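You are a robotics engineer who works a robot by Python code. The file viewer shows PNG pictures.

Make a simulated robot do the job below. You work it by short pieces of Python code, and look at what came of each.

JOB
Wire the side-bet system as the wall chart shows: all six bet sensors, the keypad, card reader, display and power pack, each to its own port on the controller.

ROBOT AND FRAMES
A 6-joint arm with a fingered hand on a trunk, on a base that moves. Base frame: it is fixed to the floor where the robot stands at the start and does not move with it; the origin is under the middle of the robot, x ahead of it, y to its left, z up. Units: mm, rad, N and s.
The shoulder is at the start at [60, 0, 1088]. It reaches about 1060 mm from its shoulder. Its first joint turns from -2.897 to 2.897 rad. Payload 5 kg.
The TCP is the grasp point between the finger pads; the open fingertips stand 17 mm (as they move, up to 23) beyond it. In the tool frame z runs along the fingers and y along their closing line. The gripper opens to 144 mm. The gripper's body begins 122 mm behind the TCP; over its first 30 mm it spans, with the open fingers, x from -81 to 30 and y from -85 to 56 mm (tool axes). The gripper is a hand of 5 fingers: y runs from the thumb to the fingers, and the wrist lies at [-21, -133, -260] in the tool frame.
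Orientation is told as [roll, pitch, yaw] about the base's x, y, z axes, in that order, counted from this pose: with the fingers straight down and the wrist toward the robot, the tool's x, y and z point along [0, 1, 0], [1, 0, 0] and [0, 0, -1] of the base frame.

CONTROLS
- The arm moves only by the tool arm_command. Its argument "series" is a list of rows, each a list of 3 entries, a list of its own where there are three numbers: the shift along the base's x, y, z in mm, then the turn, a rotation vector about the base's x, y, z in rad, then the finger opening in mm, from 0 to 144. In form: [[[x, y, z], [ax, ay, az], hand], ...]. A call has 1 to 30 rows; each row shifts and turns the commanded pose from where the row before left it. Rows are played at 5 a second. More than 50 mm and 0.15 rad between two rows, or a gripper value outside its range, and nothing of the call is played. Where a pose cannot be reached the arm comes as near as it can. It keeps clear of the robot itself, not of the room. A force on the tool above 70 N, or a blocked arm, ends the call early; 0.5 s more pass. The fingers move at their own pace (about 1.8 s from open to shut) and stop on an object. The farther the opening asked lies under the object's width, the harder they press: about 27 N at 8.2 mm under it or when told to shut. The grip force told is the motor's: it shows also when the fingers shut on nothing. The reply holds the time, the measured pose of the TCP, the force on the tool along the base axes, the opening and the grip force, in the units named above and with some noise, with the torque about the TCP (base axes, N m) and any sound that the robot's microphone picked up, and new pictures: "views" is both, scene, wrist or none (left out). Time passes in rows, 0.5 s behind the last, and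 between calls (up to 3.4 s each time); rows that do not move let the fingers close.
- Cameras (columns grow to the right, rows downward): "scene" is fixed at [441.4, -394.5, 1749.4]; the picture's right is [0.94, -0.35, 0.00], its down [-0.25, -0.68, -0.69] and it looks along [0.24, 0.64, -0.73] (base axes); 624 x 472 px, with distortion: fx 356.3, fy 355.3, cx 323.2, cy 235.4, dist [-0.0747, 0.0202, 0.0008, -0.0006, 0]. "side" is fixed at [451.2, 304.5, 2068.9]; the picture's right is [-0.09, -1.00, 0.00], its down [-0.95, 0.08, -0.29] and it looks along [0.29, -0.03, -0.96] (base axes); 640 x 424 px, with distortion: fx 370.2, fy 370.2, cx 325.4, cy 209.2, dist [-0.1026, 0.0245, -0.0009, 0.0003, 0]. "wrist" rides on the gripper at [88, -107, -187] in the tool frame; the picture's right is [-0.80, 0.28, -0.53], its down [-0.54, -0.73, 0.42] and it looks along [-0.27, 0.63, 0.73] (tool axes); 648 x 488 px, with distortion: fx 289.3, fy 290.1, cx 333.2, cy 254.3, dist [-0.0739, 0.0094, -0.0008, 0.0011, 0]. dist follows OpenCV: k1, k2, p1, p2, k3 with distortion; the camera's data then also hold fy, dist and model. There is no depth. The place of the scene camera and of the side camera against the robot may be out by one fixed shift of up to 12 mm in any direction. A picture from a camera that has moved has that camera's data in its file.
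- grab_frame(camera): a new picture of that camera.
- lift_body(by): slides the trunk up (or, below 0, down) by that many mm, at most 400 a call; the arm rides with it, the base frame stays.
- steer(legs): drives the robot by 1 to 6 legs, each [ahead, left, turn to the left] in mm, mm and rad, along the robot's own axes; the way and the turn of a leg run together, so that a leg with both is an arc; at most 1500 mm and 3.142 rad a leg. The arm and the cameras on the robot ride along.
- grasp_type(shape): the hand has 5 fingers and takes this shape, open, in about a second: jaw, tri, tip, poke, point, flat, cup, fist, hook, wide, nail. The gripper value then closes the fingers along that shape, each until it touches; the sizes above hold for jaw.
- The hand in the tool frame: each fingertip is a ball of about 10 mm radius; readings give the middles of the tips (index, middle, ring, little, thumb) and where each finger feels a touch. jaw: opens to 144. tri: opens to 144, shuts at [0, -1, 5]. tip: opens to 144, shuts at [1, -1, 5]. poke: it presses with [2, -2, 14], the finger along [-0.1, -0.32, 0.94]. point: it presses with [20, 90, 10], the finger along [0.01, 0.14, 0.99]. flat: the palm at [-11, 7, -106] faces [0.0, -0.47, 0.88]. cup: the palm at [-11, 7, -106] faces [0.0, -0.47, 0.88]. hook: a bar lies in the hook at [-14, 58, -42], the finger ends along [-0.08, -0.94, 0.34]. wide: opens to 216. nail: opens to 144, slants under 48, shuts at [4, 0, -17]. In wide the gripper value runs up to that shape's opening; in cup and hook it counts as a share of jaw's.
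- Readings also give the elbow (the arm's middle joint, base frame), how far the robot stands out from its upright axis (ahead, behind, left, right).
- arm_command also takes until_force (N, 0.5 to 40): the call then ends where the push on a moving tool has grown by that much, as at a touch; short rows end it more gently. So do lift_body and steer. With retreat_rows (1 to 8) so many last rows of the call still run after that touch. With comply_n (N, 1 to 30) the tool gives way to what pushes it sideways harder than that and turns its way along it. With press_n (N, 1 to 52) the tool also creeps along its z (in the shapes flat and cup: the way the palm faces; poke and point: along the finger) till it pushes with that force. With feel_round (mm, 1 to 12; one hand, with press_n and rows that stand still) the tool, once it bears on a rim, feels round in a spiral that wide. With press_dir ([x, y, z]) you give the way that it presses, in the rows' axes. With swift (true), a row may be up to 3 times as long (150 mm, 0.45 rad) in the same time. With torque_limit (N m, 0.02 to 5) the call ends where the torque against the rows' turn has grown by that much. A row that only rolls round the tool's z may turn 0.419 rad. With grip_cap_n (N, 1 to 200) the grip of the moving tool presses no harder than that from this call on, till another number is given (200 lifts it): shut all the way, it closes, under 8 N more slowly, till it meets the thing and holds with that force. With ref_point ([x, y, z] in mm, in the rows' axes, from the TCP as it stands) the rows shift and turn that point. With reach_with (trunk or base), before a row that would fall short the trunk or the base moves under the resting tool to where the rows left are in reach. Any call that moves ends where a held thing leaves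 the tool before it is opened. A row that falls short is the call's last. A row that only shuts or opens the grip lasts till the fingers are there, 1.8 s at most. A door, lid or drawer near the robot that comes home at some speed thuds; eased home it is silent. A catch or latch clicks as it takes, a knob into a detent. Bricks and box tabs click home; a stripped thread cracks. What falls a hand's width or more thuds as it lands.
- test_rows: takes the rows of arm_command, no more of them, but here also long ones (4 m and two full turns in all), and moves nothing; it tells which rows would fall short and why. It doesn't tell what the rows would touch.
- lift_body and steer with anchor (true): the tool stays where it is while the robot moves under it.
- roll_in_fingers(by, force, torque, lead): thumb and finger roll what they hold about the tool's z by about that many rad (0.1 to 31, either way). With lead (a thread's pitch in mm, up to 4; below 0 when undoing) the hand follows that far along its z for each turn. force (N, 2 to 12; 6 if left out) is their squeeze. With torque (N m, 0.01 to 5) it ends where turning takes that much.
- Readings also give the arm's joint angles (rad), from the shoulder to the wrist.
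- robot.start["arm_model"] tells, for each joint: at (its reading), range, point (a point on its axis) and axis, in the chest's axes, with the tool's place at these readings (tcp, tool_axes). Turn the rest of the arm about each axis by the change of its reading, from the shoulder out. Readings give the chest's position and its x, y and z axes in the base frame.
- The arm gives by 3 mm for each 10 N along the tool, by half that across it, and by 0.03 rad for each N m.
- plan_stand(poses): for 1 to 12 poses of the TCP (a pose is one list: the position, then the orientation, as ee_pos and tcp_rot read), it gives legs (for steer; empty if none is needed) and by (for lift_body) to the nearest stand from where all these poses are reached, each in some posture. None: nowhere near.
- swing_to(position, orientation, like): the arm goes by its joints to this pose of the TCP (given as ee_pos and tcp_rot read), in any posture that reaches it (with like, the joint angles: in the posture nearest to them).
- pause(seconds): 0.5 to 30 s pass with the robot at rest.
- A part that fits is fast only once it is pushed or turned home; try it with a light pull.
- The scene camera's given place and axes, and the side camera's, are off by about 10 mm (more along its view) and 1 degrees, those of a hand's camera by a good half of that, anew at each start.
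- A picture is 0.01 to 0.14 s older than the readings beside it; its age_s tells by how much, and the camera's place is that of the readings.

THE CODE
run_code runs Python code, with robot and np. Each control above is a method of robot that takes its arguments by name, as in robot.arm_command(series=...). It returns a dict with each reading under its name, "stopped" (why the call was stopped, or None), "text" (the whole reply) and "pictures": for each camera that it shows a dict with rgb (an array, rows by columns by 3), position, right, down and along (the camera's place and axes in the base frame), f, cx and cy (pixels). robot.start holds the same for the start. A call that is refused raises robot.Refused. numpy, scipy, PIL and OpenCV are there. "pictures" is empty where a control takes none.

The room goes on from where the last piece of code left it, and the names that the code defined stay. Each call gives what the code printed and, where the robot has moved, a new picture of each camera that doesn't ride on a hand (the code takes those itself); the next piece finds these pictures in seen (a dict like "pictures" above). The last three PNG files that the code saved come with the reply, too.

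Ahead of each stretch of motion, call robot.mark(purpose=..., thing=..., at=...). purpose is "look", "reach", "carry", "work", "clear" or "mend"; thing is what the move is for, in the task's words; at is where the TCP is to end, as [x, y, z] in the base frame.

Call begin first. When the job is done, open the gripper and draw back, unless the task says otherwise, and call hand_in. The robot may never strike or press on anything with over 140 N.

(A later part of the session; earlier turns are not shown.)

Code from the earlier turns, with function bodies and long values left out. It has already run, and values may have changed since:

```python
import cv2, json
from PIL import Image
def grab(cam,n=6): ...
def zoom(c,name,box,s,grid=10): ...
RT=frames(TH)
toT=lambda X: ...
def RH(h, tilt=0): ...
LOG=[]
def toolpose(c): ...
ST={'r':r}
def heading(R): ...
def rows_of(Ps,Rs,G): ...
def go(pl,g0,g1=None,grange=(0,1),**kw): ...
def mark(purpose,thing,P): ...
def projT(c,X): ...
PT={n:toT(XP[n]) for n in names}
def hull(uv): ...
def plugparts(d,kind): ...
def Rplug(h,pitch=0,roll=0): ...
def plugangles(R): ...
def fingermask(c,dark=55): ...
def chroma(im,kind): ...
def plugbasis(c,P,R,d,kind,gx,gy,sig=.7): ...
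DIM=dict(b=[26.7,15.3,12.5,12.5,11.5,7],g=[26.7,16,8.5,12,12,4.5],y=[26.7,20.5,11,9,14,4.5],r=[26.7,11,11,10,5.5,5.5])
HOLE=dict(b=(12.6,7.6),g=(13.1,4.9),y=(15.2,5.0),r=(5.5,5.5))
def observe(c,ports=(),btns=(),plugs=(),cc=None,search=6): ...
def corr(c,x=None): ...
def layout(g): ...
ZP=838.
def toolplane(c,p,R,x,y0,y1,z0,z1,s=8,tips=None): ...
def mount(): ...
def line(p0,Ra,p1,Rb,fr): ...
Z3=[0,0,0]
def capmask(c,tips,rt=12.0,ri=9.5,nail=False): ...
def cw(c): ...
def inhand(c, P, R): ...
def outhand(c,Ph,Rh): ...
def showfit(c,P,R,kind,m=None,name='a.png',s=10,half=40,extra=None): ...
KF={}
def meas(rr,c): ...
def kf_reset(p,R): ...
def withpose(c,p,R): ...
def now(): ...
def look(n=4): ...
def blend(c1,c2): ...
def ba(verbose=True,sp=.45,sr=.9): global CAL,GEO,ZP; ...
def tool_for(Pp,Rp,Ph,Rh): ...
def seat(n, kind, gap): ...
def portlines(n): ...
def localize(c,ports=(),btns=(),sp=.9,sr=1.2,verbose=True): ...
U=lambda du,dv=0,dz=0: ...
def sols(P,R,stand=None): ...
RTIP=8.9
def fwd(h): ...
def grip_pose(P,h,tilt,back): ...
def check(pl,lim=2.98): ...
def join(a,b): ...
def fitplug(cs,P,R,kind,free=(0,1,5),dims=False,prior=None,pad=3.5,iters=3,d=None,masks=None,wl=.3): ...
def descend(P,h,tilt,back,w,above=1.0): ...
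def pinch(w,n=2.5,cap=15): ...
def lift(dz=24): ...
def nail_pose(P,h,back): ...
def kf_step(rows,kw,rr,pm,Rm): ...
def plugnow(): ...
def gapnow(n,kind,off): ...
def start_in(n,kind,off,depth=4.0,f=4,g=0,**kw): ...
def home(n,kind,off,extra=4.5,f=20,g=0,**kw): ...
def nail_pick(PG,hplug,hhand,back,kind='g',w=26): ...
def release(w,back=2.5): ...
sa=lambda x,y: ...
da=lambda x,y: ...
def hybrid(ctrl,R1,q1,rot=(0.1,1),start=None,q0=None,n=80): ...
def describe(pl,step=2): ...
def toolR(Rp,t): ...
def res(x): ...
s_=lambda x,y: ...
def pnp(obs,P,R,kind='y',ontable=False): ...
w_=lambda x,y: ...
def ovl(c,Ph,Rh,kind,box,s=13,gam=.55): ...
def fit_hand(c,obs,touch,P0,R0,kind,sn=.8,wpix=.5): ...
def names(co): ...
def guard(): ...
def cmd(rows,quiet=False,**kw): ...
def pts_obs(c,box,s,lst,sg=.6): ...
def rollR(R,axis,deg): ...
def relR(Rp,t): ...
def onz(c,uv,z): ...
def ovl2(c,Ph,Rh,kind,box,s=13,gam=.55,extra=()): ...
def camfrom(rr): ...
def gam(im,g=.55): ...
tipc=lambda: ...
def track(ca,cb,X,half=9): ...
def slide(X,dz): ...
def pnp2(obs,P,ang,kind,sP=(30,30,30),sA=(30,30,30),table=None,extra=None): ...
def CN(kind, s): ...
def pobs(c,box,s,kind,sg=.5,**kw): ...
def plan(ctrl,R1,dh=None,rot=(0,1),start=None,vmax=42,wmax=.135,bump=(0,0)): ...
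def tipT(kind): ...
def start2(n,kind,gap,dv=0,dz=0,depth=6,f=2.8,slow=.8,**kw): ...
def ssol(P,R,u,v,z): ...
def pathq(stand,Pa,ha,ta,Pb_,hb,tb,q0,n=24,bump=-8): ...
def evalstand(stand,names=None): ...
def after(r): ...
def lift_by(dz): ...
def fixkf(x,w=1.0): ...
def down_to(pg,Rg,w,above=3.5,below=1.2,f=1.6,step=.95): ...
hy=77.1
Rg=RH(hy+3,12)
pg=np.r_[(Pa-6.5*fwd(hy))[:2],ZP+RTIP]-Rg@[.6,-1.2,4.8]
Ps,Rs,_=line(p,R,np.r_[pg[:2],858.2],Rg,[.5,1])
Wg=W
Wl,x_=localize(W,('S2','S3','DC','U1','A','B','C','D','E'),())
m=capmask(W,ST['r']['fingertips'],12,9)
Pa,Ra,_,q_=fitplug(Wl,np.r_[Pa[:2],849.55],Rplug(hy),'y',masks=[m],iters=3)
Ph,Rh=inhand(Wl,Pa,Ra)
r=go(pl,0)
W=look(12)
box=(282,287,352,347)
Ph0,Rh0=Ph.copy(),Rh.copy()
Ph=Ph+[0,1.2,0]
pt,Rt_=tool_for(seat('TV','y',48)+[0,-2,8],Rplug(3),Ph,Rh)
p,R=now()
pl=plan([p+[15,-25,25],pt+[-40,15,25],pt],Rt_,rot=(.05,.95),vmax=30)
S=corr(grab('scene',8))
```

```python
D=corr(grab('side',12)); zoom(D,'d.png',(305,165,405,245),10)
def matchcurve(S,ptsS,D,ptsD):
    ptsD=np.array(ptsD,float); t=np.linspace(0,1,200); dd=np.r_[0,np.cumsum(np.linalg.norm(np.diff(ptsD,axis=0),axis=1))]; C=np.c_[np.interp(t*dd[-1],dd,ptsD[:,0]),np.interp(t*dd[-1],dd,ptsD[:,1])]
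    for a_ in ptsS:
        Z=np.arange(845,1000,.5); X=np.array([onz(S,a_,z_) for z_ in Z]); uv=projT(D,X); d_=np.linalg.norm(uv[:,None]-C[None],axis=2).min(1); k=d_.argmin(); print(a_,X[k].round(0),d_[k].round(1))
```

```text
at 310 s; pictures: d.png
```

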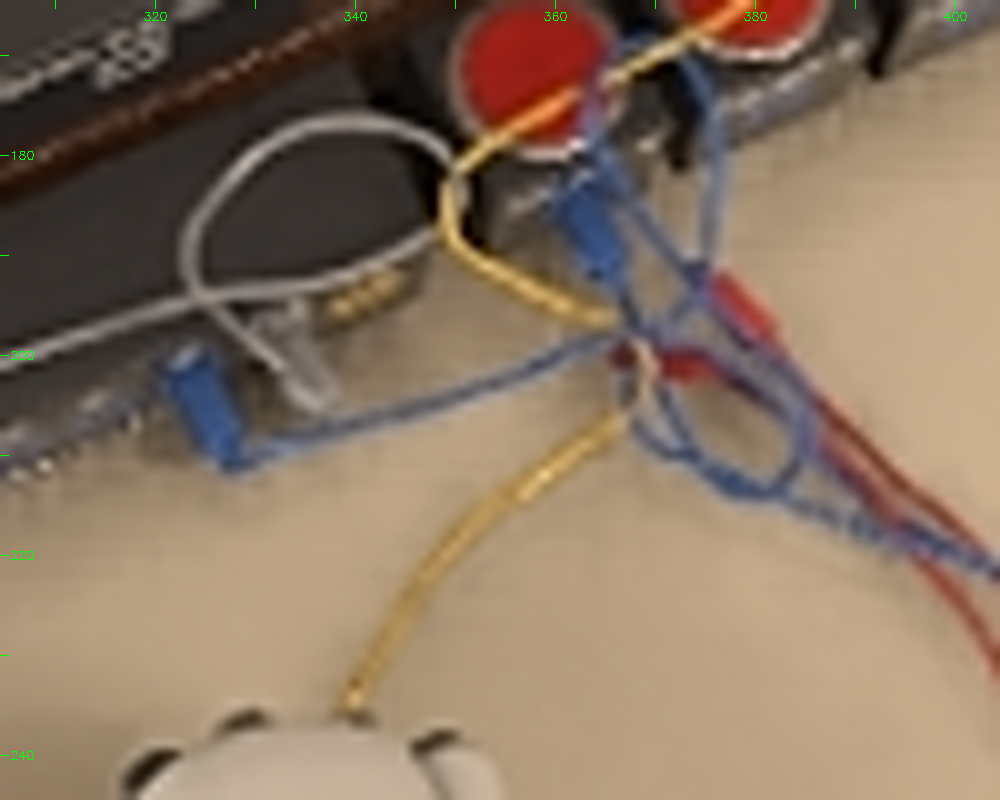

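```python
import inspect
names=['cmd','now','U','line','rows_of','plan','hybrid','check','describe','simq','go','sols','ssol','lift_by','after','leg_to','mark','look','corr','grab','zoom','gam','zp','tri','onz','projT','ortho','face','localize','fitplug','capmask','showfit','overlay','ovl2','pobs','pnp2','track','inhand','outhand','plugnow','gapnow','tipT','tool_for','seat','Rplug','plugangles','toolR','RH','fwd','heading','portlines','grip_pose','nail_pose','nail_pick','descend','down_to','pinch','lift','start_in','start2','home','release','matchcurve','evalstand']
S=corr(grab('scene',8)); D=corr(grab('side',8))
zoom(S,'a.png',(290,180,470,330),6); zoom(D,'b.png',(260,140,440,290),6)
W=look(4); Image.fromarray(cv2.resize(gam(W['rgb'],.7),None,fx=1.6,fy=1.6,interpolation=cv2.INTER_CUBIC)).save('c.png')
```

```text
at 310 s; pictures: a.png, b.png, c.png
```

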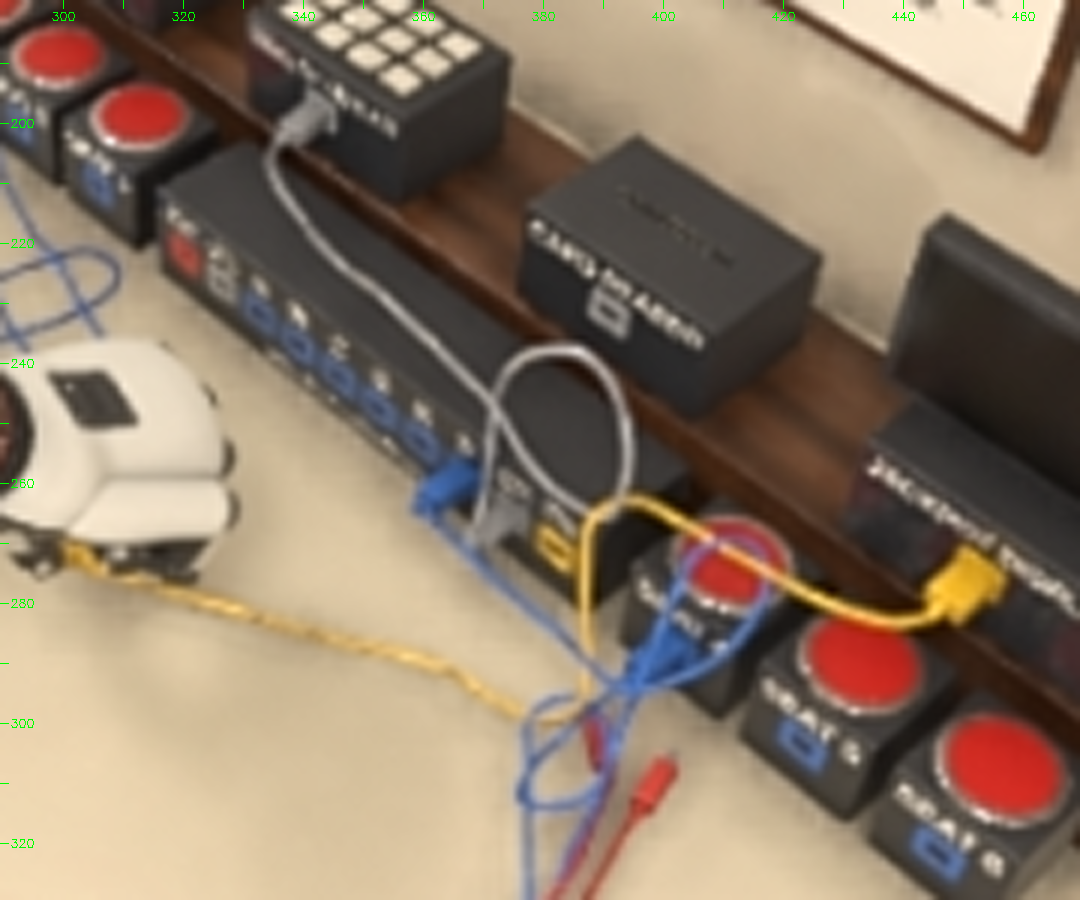

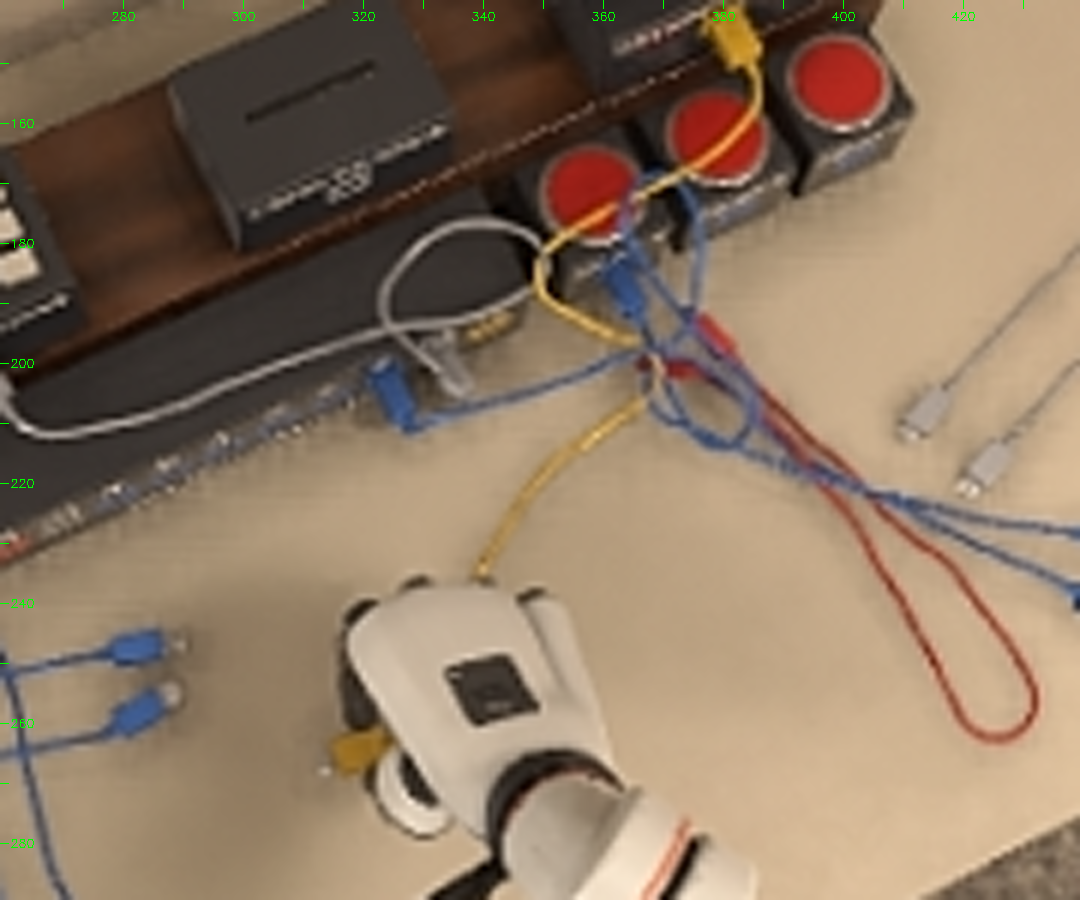

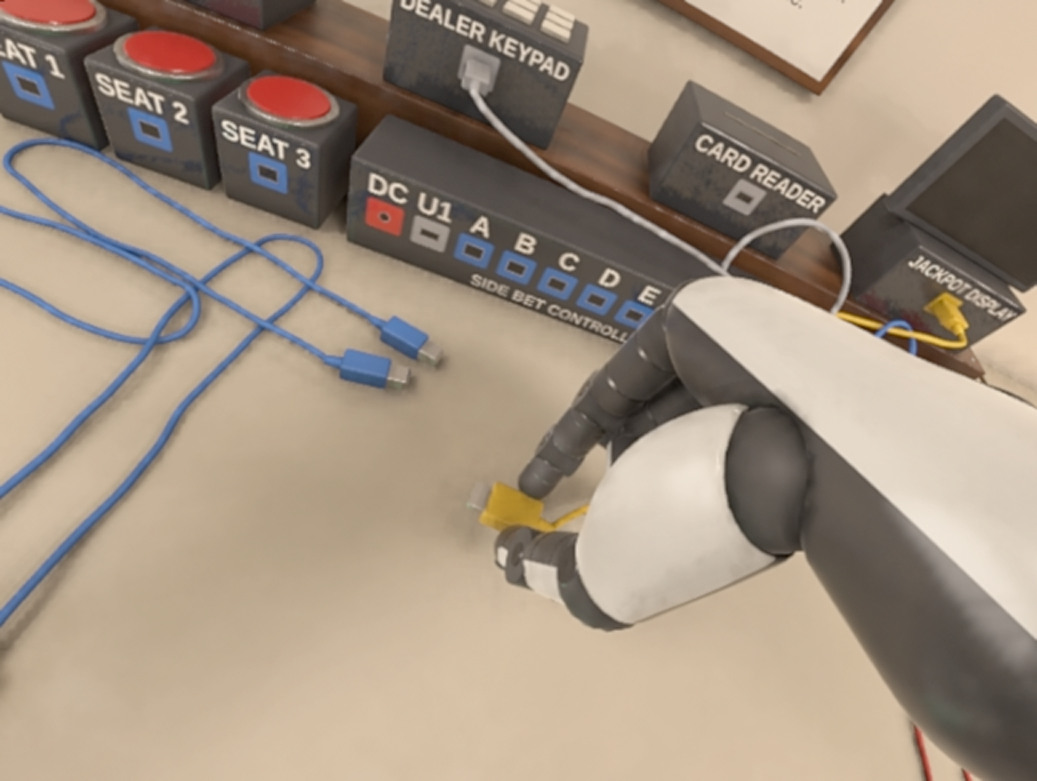

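```python
matchcurve(S,[(361,265),(370,272),(375,277),(380,281),(388,289),(393,294)],D,[(328,211),(338,208),(348,205),(358,200.5),(366,198),(372,196)])
print('yellow')
matchcurve(S,[(387,296),(387,285),(387,275),(387,267),(391,263),(400,264)],D,[(367,197),(360,194),(353,190),(349.5,185),(351,181),(360,176),(370,171)])
print('yellow trailing')
matchcurve(S,[(340,284),(360,290),(376,299)],D,[(339,236),(345,224),(354,214),(366,206)])
print(Ph,plugangles(plugnow()[1]),plugnow()[0]); describe(pl,1)
print(ST['r']['fingertips'], ST['r']['grip_force'], ST['r']['gripper_width'])
```

```text
(361, 265) [832. -53. 888.] 0.0
(370, 272) [ 819. -102.  910.] 0.0
(375, 277) [ 819. -123.  906.] 0.0
(380, 281) [ 818. -144.  908.] 0.0
(388, 289) [ 812. -180.  911.] 0.0
(393, 294) [ 817. -197.  899.] 1.2
yellow
(387, 296) [ 816. -180.  872.] 2.8
(387, 285) [ 818. -170.  914.] 0.0
(387, 275) [ 839. -150.  925.] 0.1
(387, 267) [ 850. -137.  941.] 0.1
(391, 263) [ 869. -135.  942.] 0.1
(400, 264) [ 876. -162.  956.] 0.1
yellow trailing
(340, 284) [752. -45. 852.] 0.1
(360, 290) [787. -99. 845.] 0.1
(376, 299) [ 800. -155.  845.] 0.5
[ 6.3  -0.58 10.16] [81.05 -0.07 -0.05] [687.5   62.59 876.62]
0 [687.  55. 885.] h 80 lean 12 wrist [ 543.    4. 1135.] cam [ 589.  119. 1087.] [ 0.44 -0.38  2.35  0.38  0.75 -0.77]
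1 [692.  46. 892.] h 80 lean 12 wrist [ 548.   -4. 1142.] cam [ 594.  111. 1093.] [ 0.46 -0.35  2.32  0.37  0.76 -0.77]
2 [700.  29. 899.] h 74 lean 12 wrist [ 552.   -7. 1148.] cam [ 610.  103. 1100.] [ 0.46 -0.35  2.3   0.3   0.72 -0.62]
3 [708.  13. 903.] h 67 lean 12 wrist [ 556.   -3. 1153.] cam [ 628.   98. 1104.] [ 0.44 -0.34  2.29  0.18  0.67 -0.37]
4 [715.  -1. 905.] h 59 lean 12 wrist [ 562.    3. 1155.] cam [ 646.   94. 1107.] [ 0.42 -0.34  2.28  0.02  0.63 -0.09]
5 [721. -14. 907.] h 52 lean 12 wrist [ 570.   10. 1157.] cam [ 666.   89. 1109.] [ 0.39 -0.32  2.26 -0.17  0.62  0.2 ]
6 [728. -27. 909.] h 44 lean 12 wrist [ 581.   16. 1159.] cam [ 687.   82. 1110.] [ 0.36 -0.3   2.24 -0.37  0.63  0.49]
7 [735. -40. 909.] h 37 lean 12 wrist [ 595.   22. 1159.] cam [ 708.   74. 1111.] [ 0.33 -0.27  2.21 -0.55  0.68  0.75]
8 [742. -52. 910.] h 29 lean 12 wrist [ 612.   27. 1160.] cam [ 730.   64. 1111.] [ 0.3  -0.23  2.17 -0.71  0.75  0.97]
9 [750. -65. 909.] h 22 lean 12 wrist [ 631.   31. 1159.] cam [ 753.   52. 1111.] [ 0.27 -0.17  2.12 -0.83  0.84  1.14]
10 [759. -79. 908.] h 14 lean 12 wrist [ 653.   32. 1158.] cam [ 778.   37. 1109.] [ 0.25 -0.11  2.07 -0.92  0.93  1.28]
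11 [770. -94. 905.] h 6 lean 12 wrist [ 680.   30. 1155.] cam [ 804.   18. 1107.] [ 0.24 -0.04  2.   -0.99  1.03  1.39]
12 [ 785. -107.  900.] h 2 lean 12 wrist [ 705.   23. 1149.] cam [ 827.    2. 1101.] [ 0.24  0.04  1.93 -1.02  1.08  1.45]
13 [ 793. -111.  895.] h 2 lean 12 wrist [ 713.   19. 1145.] cam [ 835.   -3. 1096.] [ 0.25  0.07  1.91 -1.02  1.07  1.45]
[[0.5, 17.4, 6.5], [-12.4, -2.8, -81.9], [-34.9, -6.0, -90.7], [-52.5, -8.1, -98.8], [0.7, -19.6, 3.9]] 4.9 15.6
at 310 s; pictures: none, as the robot has not moved
```

```python
Wa=look(6)
off=np.zeros(3)
pt,Rt=tool_for(seat('TV','y',68)+[0,-1,30],Rplug(3),Ph,Rh); print(pt)
p,R=now()
pl=plan([p+[8,-18,28],pt+[-35,25,8],pt],Rt,rot=(0.03,.95)); 
if check(pl):
    mark('carry','display lead plug to port TV',tool_for(seat('TV','y',-9),Rplug(3),Ph,Rh)[0])
    r=go(pl,0,grip_cap_n=20); print(r['fingertips'])
    W=look(6); Image.fromarray(cv2.resize(gam(W['rgb'],.7),None,fx=1.6,fy=1.6,interpolation=cv2.INTER_CUBIC)).save('c.png')
    box=(280,285,370,350)
    Image.fromarray(np.vstack([ovl2(Wa,Ph,Rh,'y',box,9),ovl2(W,Ph,Rh,'y',box,9)])).save('a.png')
```

```text
[ 772.79 -110.4   917.06]
rows 13 maxerr 0.0 max dq 0.28 qmax [ 0.45 -0.01  2.35  0.38  1.11  1.4 ] qmin [ 0.24 -0.38  1.93 -1.01  0.64 -0.77] end [ 0.26 -0.01  1.93 -1.01  1.1   1.4 ]
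t 312.8 stop None | tcp [ 772.89 -110.45  917.02] h 2.05 z-axis [12.07  0.47] | [-0.5, 0.5, -0.4] [-0.01, -0.04, 0.0] 13.2 8.9 q [ 0.26 -0.01  1.94 -1.01  1.1   1.4 ]
    ['touch: [[1.4, 9.3, 5.4], -, -, -, [-0.1, -12.6, 6.6]]', "joints allow a turn about the tool's z of: [2.967, -0.698]"]
[[0.7, 16.2, 5.7], [-11.9, -2.5, -84.1], [-34.8, -5.8, -93.0], [-52.6, -7.6, -100.6], [1.2, -19.7, 4.8]]
at 313 s; pictures: scene, side, c.png, a.png
```

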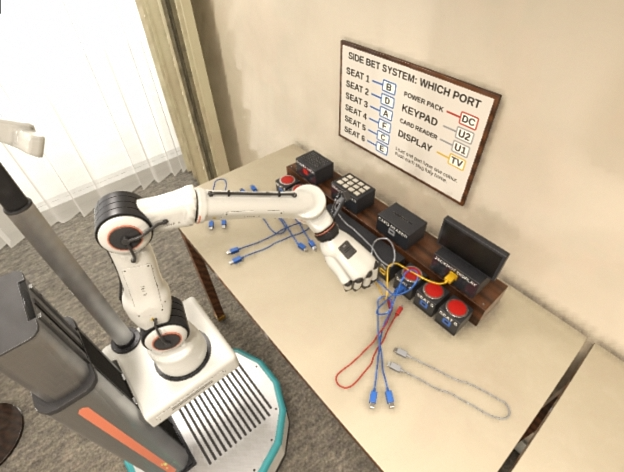

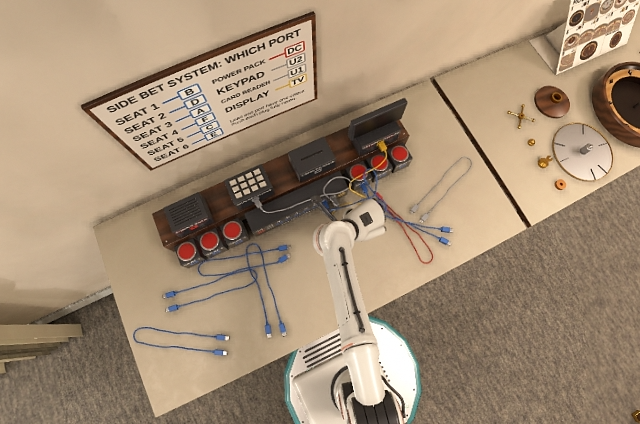

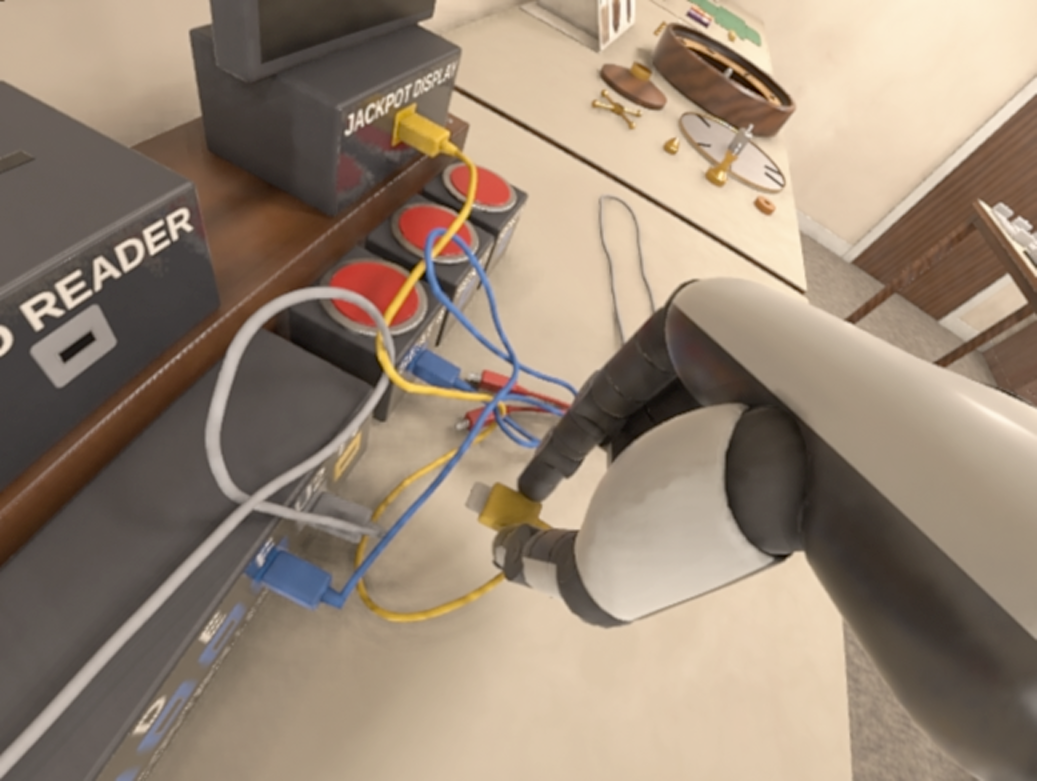

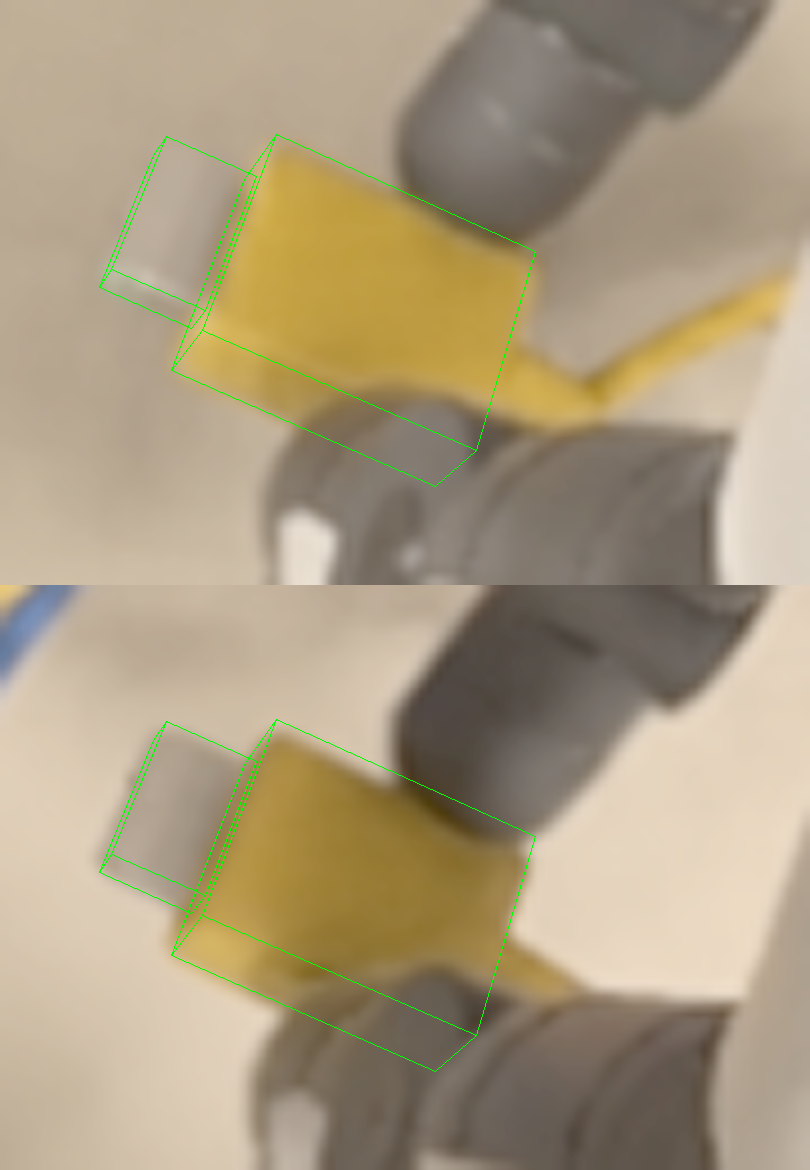

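```python
Wl,x=localize(W,['CR','TV','E','D'],['btn4'] if 'btn4' in PT else [])
print(list(PT))
for c_,tp in ((Wa,[[0.5,17.4,6.5],0,0,0,[0.7,-19.6,3.9]]),(W,r['fingertips'])):
    P0_,R0_=outhand(c_,Ph,Rh); m=capmask(c_,tp,12,9)
    for fr in ((0,1,5),(0,1,2,5),(0,1,3,5),(0,1,4,5)):
        P_,R_,d_,e_=fitplug(c_,P0_,R0_,'y',free=fr,masks=[m]); print(fr,inhand(c_,P_,R_)[0].round(2),(plugangles(R_)-plugangles(R0_)).round(1),round(e_,3))
D=corr(grab('side',8))
matchcurve(W,[np.array(q_)/1.6 for q_ in [(345,595),(380,548),(420,500),(460,450),(490,405),(515,370)]],D,[(328,211),(338,208),(348,205),(358,200.5),(366,198),(372,196)])
zoom(D,'b.png',(300,160,400,240),10)
```

```text
loc [-0.01  0.54  0.05 -0.09  0.07  0.32] {'CR': [-0.1, -0.0], 'TV': [-0.4, 1.4], 'E': [0.7, 0.2], 'D': [0.6, -0.3]}
['b1a', 'b1b', 'b2a', 'b2b', 'b3a', 'b3b', 'b4a', 'b4b', 'b5a', 'b5b', 'b6a', 'b6b', 'ra', 'rb', 'ya', 'yb', 'g1a', 'g1b', 'g2a', 'g2b', 'bt1', 'bt2', 'bt3', 'bt4', 'bt5', 'bt6', 'S1', 'S2', 'S3', 'S4', 'S5', 'S6', 'DC', 'U1', 'A', 'B', 'C', 'D', 'E', 'F', 'U2', 'TV', 'PP', 'KP', 'CR', 'JD']
(0, 1, 5) [ 6.34 -0.93 10.17] [ 0.4 -0.   0. ] 0.77
(0, 1, 2, 5) [ 6.64 -1.36  9.35] [ 0.4 -0.   0. ] 0.761
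(0, 1, 3, 5) [ 6.47 -0.97 10.2 ] [  1.2  -0.2 -13.4] 0.685
(0, 1, 4, 5) [ 6.29 -0.92 10.16] [-0.4 -2.1 -0. ] 0.755
(0, 1, 5) [ 6.88 -1.48 10.29] [-2.1  0.   0. ] 1.15
(0, 1, 2, 5) [ 6.04 -0.43 12.49] [-2.2  0.   0. ] 1.143
(0, 1, 3, 5) [ 6.72 -1.61 10.25] [-3.2 -0.8 15.9] 1.094
(0, 1, 4, 5) [ 6.87 -1.37 10.28] [-2.9 -3.5 -0.1] 1.132
[215.62 371.88] [834. -44. 888.] 0.1
[237.5 342.5] [831. -71. 885.] 0.1
[262.5 312.5] [ 825. -100.  891.] 0.1
[287.5  281.25] [ 818. -128.  908.] 0.0
[306.25 253.12] [ 815. -163.  908.] 0.0
[321.88 231.25] [ 812. -191.  913.] 0.5
at 313 s; pictures: b.png
```

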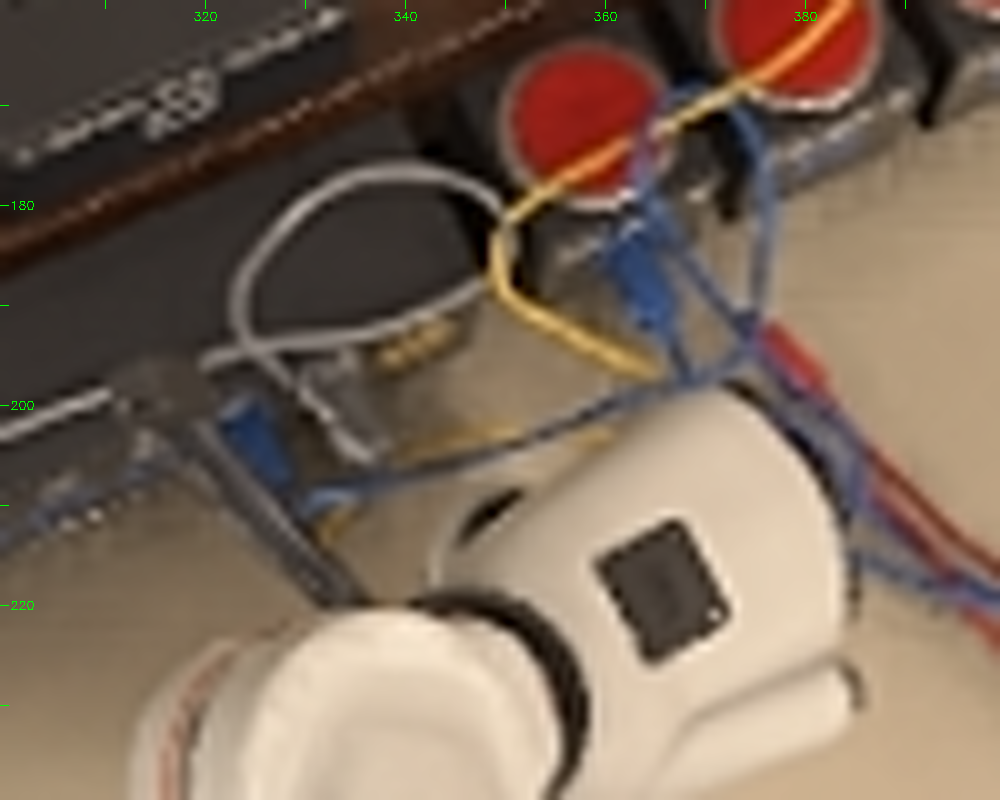

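```python
for rows,kw,rr in LOG[-7:]:
    t_=[l for l in rr['text'].split('\n') if l.startswith('touch')]
    print(rr['time'],len(rows),kw,rr['fingertips'][0],rr['fingertips'][4],rr['gripper_width'],rr['grip_force'],toT(rr['wrist_force']).round(1),t_)
print(HOLE,Ph0,plugangles(toolpose(Wg.get('raw',Wg))[1]@Rh0))
box=(285,290,355,345)
Image.fromarray(np.hstack([ovl2(Wg,Ph0,Rh0,'y',box,10,.8),cv2.resize(gam(W['rgb'][box[1]:box[3],box[0]:box[2]],.8),None,fx=10,fy=10,interpolation=cv2.INTER_CUBIC)])).save('a.png')
```

```text
303.6 3 {} [0.3, 25.1, 6.5] [0.0, -29.8, 5.7] 29.9 0.0 [0.4 0.3 0.9] []
304.5 2 {} [0.2, 24.4, 5.8] [-0.3, -26.5, 4.8] 28.6 0.1 [-1.   0.8  0.3] []
305.3 2 {} [0.1, 24.7, 6.3] [-0.1, -25.2, 4.0] 25.2 0.0 [0.6 0.1 1. ] []
306.6 4 {'press_n': 6, 'press_dir': [0, 0, -1]} [0.3, 22.5, 5.0] [-0.1, -25.2, 4.0] 27.4 0.0 [-0.8  0.8  6.1] ['touch: [-, -, -, -, [-7.7, -27.7, 17.0]]']
308.1 3 {'grip_cap_n': 11} [0.4, 15.8, 5.4] [-0.7, -21.1, 3.4] 15.8 11.0 [-1.4  1.   5. ] ['touch: [[0.2, 7.8, 6.6], -, -, -, [-2.7, -16.0, 9.3]]']
309.6 6 {} [0.5, 17.4, 6.5] [0.7, -19.6, 3.9] 15.6 4.9 [-0.3  1.1  0.4] ['touch: [[0.8, 9.7, 7.9], -, -, -, [-0.1, -11.6, 5.2]]']
312.8 13 {'grip_cap_n': 20} [0.7, 16.2, 5.7] [1.2, -19.7, 4.8] 13.2 8.9 [-0.3  0.6 -0.4] ['touch: [[1.4, 9.3, 5.4], -, -, -, [-0.1, -12.6, 6.6]]']
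{'b': (12.6, 7.6), 'g': (13.1, 4.9), 'y': (15.2, 5.0), 'r': (5.5, 5.5)} [ 6.3  -1.78 10.16] [81.08 -0.06  0.  ]
at 313 s; pictures: a.png
```

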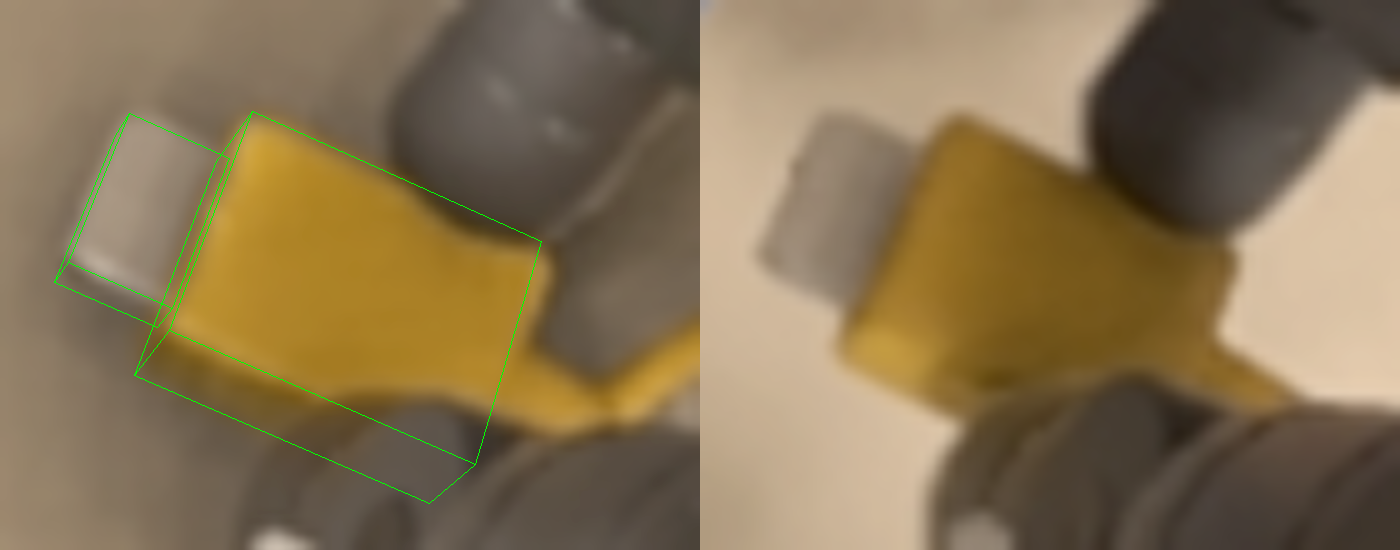

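```python
W=look(14)
def prof(c,Ph_,Rh_,x0,x1,ys=np.arange(-20,20.01,.25)):
    P,R=outhand(c,Ph_,Rh_); xs=np.arange(x0,x1+.01,.5)
    X=np.array([[P+R@[x,y,0] for x in xs] for y in ys]); uv=projT(c,X.reshape(-1,3)).reshape(len(ys),len(xs),2).astype(np.float32)
    return ys,cv2.remap(c['rgb'].astype(np.float32),uv[...,0],uv[...,1],cv2.INTER_CUBIC).mean(1)
def rect(c,Ph_,Rh_,s=14):
    P,R=outhand(c,Ph_,Rh_); xs=np.arange(30,-26,-1/s); ys=np.arange(22,-22,-1/s); Xx,Yy=np.meshgrid(xs,ys,indexing='ij')
    X=P+np.stack([Xx,Yy,0*Xx],-1)@R.T; uv=projT(c,X.reshape(-1,3)).reshape(Xx.shape+(2,)).astype(np.float32)
    return cv2.remap(c['rgb'],uv[...,0],uv[...,1],cv2.INTER_CUBIC)
ims=[]
for c_ in (Wg,Wa,W):
    im=gam(rect(c_,Ph0,Rh0,11),.8)
    for y in range(-20,21,5): cv2.line(im,(int((22-y)*11),0),(int((22-y)*11),10),(0,255,0),1); cv2.putText(im,str(y),(int((22-y)*11)-8,22),0,.35,(0,100,0),1)
    ims.append(im)
Image.fromarray(np.hstack(ims)).save('a.png')
cv=np.full((700,1300,3),255,np.uint8)
for k,(x0,x1) in enumerate(((7,11),(17,20.5))):
    for c_,col in ((Wg,(255,0,0)),(Wa,(0,160,0)),(W,(0,0,255))):
        ys,pf=prof(c_,Ph0,Rh0,x0,x1)
        for val,oy in (((pf[:,0]-pf[:,2])/pf.sum(1)*700,330),(pf.mean(1)*1.5,690)):
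            cv2.polylines(cv,[np.c_[k*650+325-ys*15,oy-val].astype(np.int32)],False,col,1)
    for y in range(-20,21,5): cv2.line(cv,(k*650+325-y*15,0),(k*650+325-y*15,700),(200,200,200),1); cv2.putText(cv,str(y),(k*650+325-y*15,12),0,.4,(0,0,0),1)
Image.fromarray(cv).save('b.png')
P_,R_=outhand(W,Ph0,Rh0); print(R_.T@(RT@W['position']-P_))
```

```text
[ 40.56 102.98 213.35]
at 313 s; pictures: a.png, b.png
```

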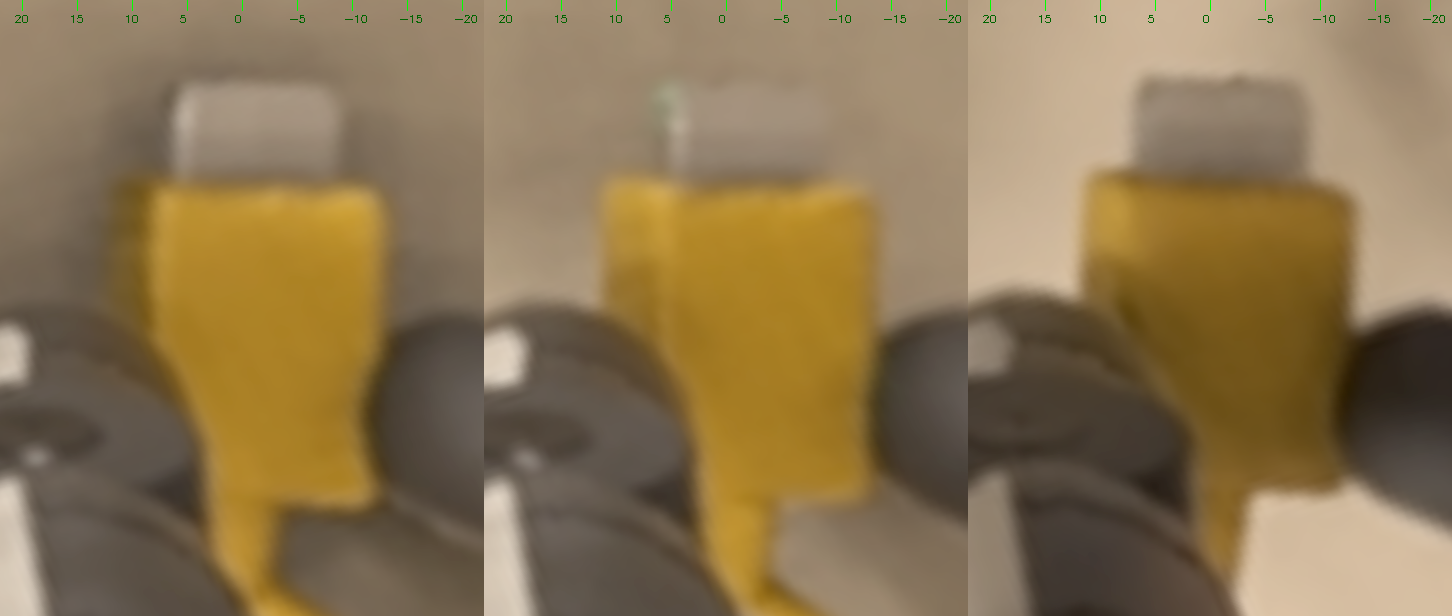

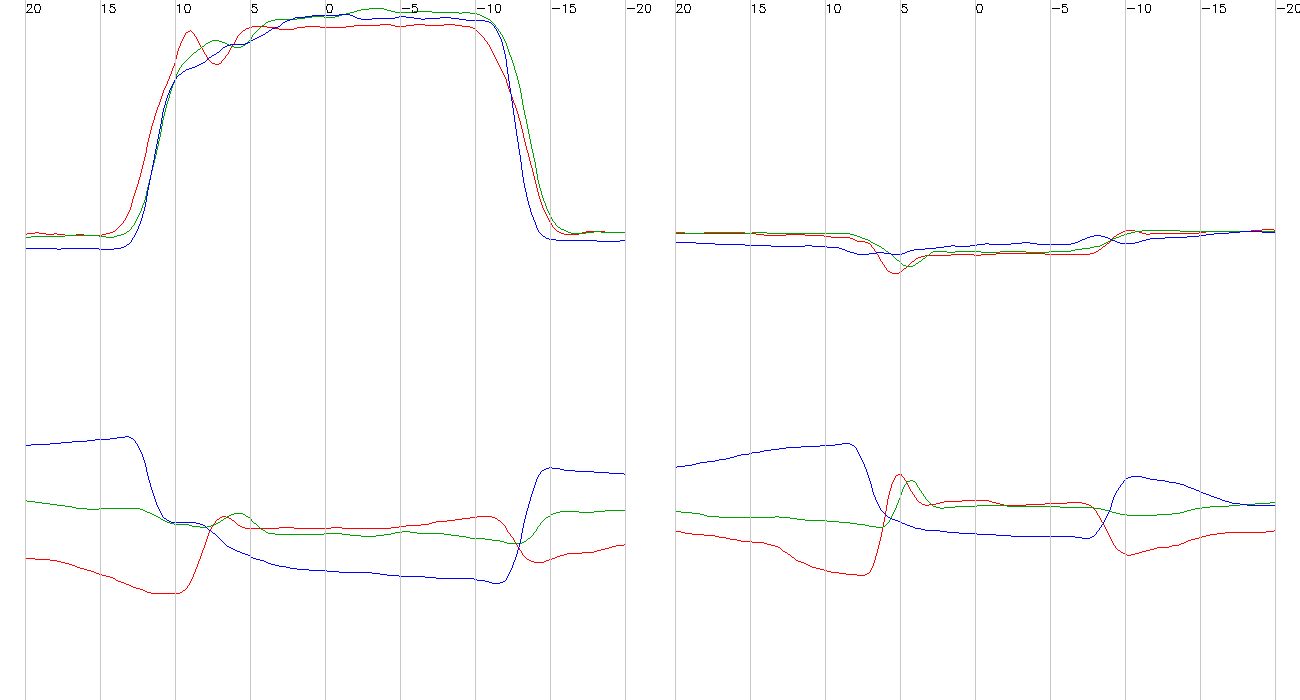

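```python
PROT_OK=True
Ph=np.array([6.95,-1.6,10.3]); Rh=Rh0@Rplug(-2.1)
off=np.array([0,-.75,-.5])
pt,Rt=tool_for(seat('TV','y',9)+off,Rplug(3),Ph,Rh); p,R=now(); print(pt,heading(Rt))
pl=plan([p+[0,0,-27],np.r_[p[0]+2,pt[1]-.5,pt[2]-2],pt+[-25,-1,0],pt],Rt,vmax=9)
for P_,R_ in zip(pl[0],pl[1]): print((P_+R_@Ph+R_@Rh@[22,0,0]).round(1))
r=go(pl,0,until_force=4); print(r['fingertips'],toT(r['wrist_force']))
W=look(10); Wl,x=localize(W,['CR','TV','E','D'],['bt4','bt5'])
Image.fromarray(cv2.resize(gam(W['rgb'][130:430,130:460],.7),None,fx=3.5,fy=3.5,interpolation=cv2.INTER_CUBIC)).save('c.png')
Image.fromarray(ovl2(Wl,Ph,Rh,'y',(265,275,355,350),12,extra=portlines('TV'))).save('a.png')
Image.fromarray(gam(rect(W,Ph,Rh,14),.8)).save('b.png')
```

```text
[ 831.24 -111.52  886.56] 4.091443714608631
[ 803.8 -108.2  908.4]
[ 803.8 -108.1  905. ]
[ 804.1 -108.1  898.1]
[ 805.6 -108.3  889.7]
[ 810.5 -108.6  882.8]
[ 818.3 -108.8  879.5]
[ 826.8 -108.9  878.2]
[ 835.4 -108.9  877.8]
[ 844.  -108.7  877.8]
[ 852.6 -108.5  877.9]
[ 859.  -108.3  877.9]
[ 862.  -108.1  878. ]
t 316.6 stop None | tcp [ 831.1  -111.7   886.41] h 4.11 z-axis [12.01  0.95] | [-0.8, 0.1, -0.5] [-0.04, 0.0, 0.04] 13.6 9.0 q [ 0.24  0.16  1.82 -1.01  1.04  1.44]
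    ['touch: [[-0.4, 9.6, 6.4], -, -, -, [-0.8, -14.2, 8.3]]', "joints allow a turn about the tool's z of: [2.793, -0.698]"]
[[0.7, 16.2, 5.7], [-12.4, -3.6, -83.4], [-36.2, -5.4, -93.1], [-53.7, -6.6, -99.9], [-2.4, -19.4, 3.7]] [-0.71  0.38 -0.5 ]
loc [-0.01 -0.33  0.26  0.05  0.07  0.11] {'CR': [-0.1, -0.1], 'TV': [-0.9, 1.5], 'E': [7.0, -12.3], 'D': [0.3, 0.5], 'bt4': [0.9, 1.0], 'bt5': [0.1, 0.2]}
at 317 s; pictures: scene, side, c.png, a.png, b.png
```

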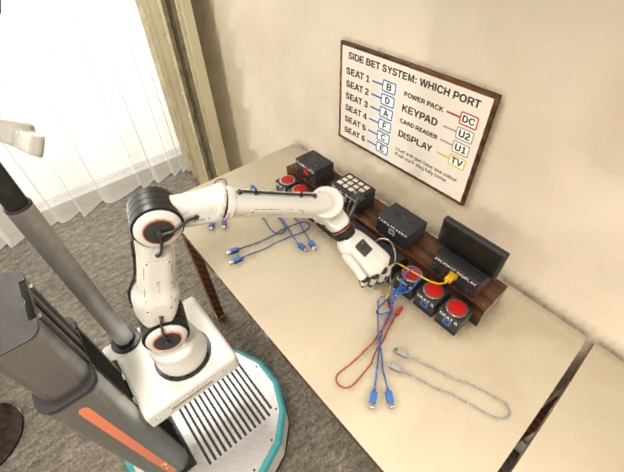

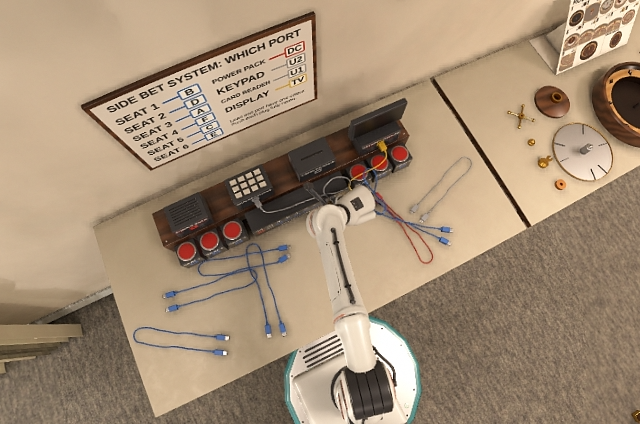

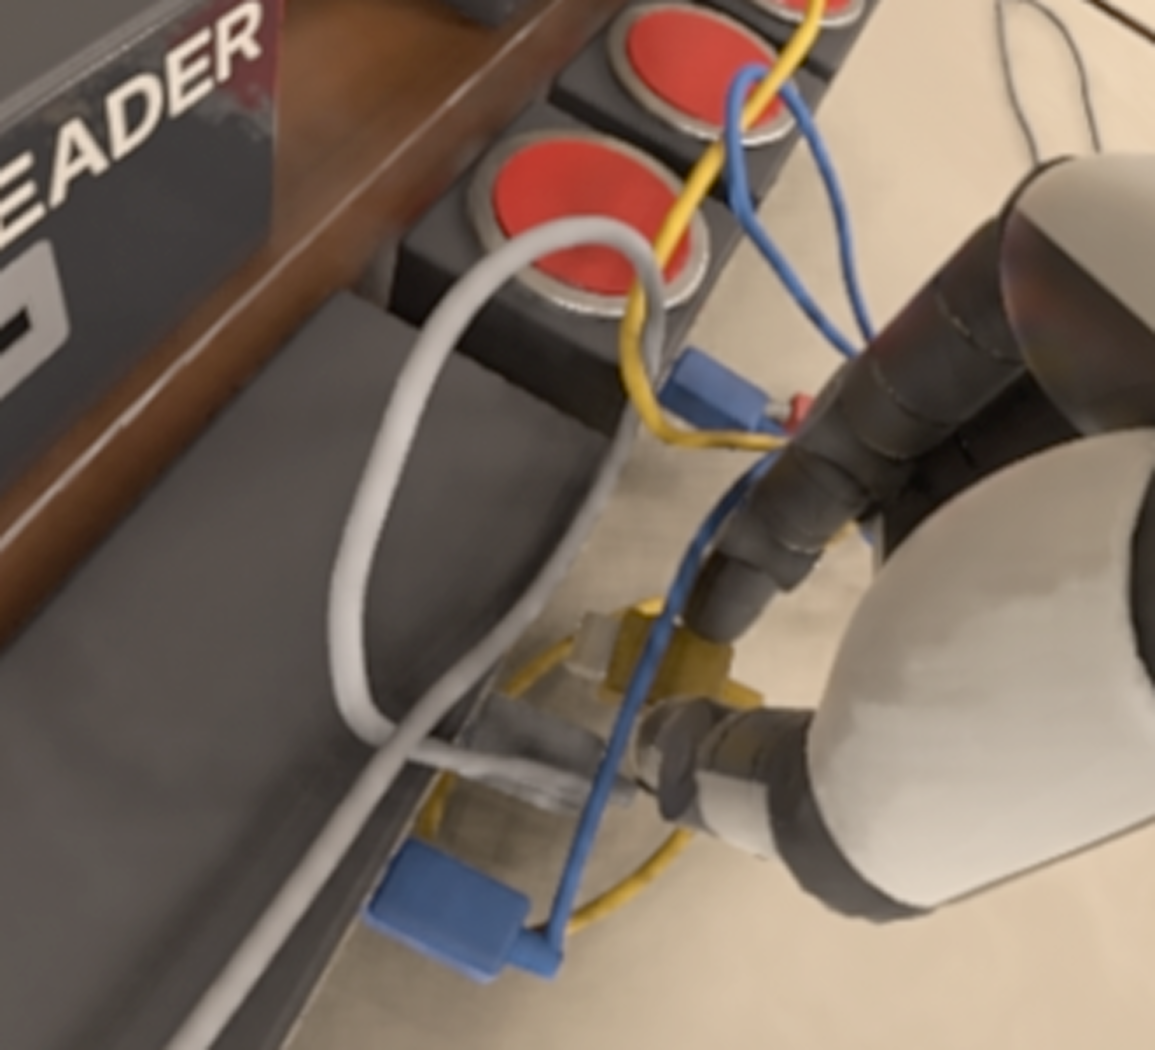

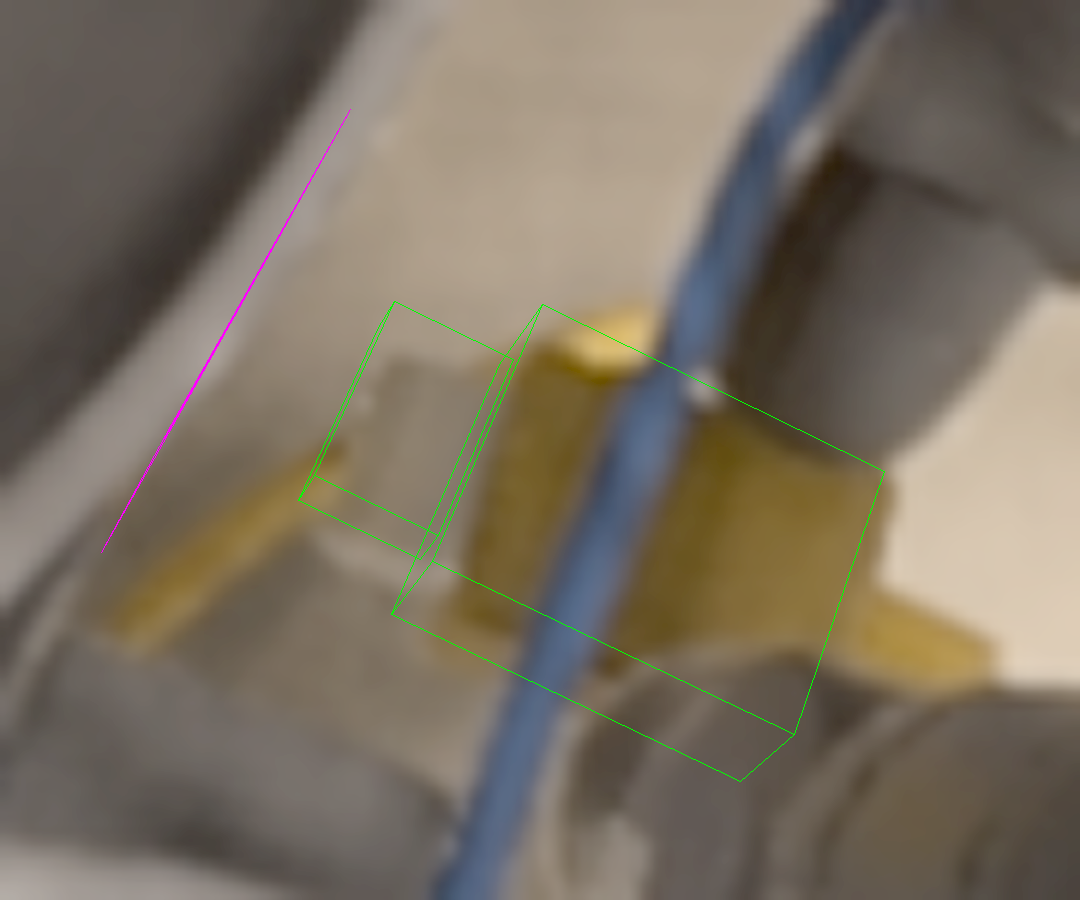

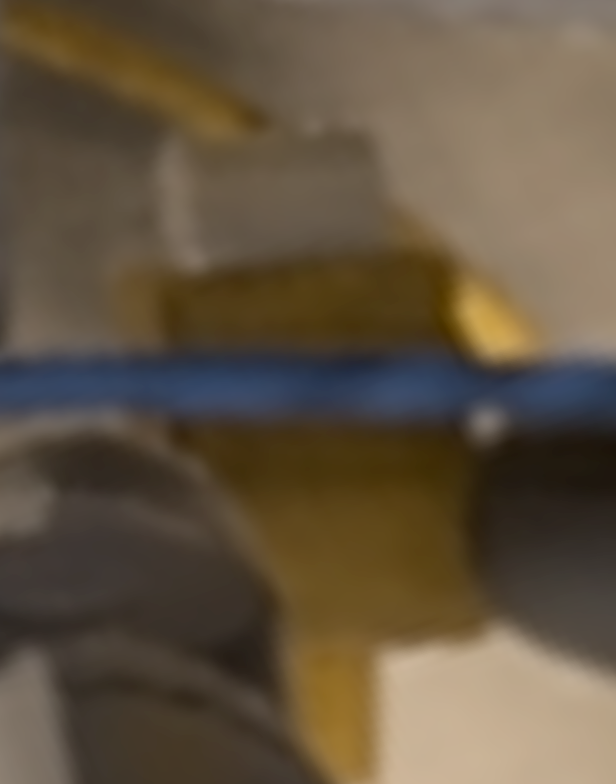

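```python
def Xl(P,R,pts): return np.array([P+R@np.array(q_,float) for q_ in pts])
box=(255,290,365,385); s_=11
im=gam(cv2.resize(W['rgb'][box[1]:box[3],box[0]:box[2]],None,fx=s_,fy=s_,interpolation=cv2.INTER_CUBIC),.6)
T_=lambda uv:np.round((uv-box[:2]+.5)*s_).astype(np.int32)
for X in plugparts(DIM['g'],'g')[::2]:
    uv=projT(Wl,seat('U2','g',-10.5)+X); cv2.polylines(im,[T_(hull(uv))],True,(0,255,0),1)
p,R=KF['true']
for t_ in (r['fingertips'][0],r['fingertips'][4]):
    X=p+R@np.array(t_); print(X); uv=projT(Wl,X); cv2.circle(im,tuple(T_(uv)),int(7.5*1.25*s_),(255,0,0),1)
Image.fromarray(im).save('a.png')
S=corr(grab('scene',8)); D=corr(grab('side',8))
zoom(gam(S['rgb'],.7),'b.png',(340,230,420,310),12); zoom(gam(D['rgb'],.7),'c.png',(300,160,400,240),10)
```

```text
[ 833.97 -127.93  880.82]
[827.95 -92.68 882.18]
at 317 s; pictures: a.png, b.png, c.png
```

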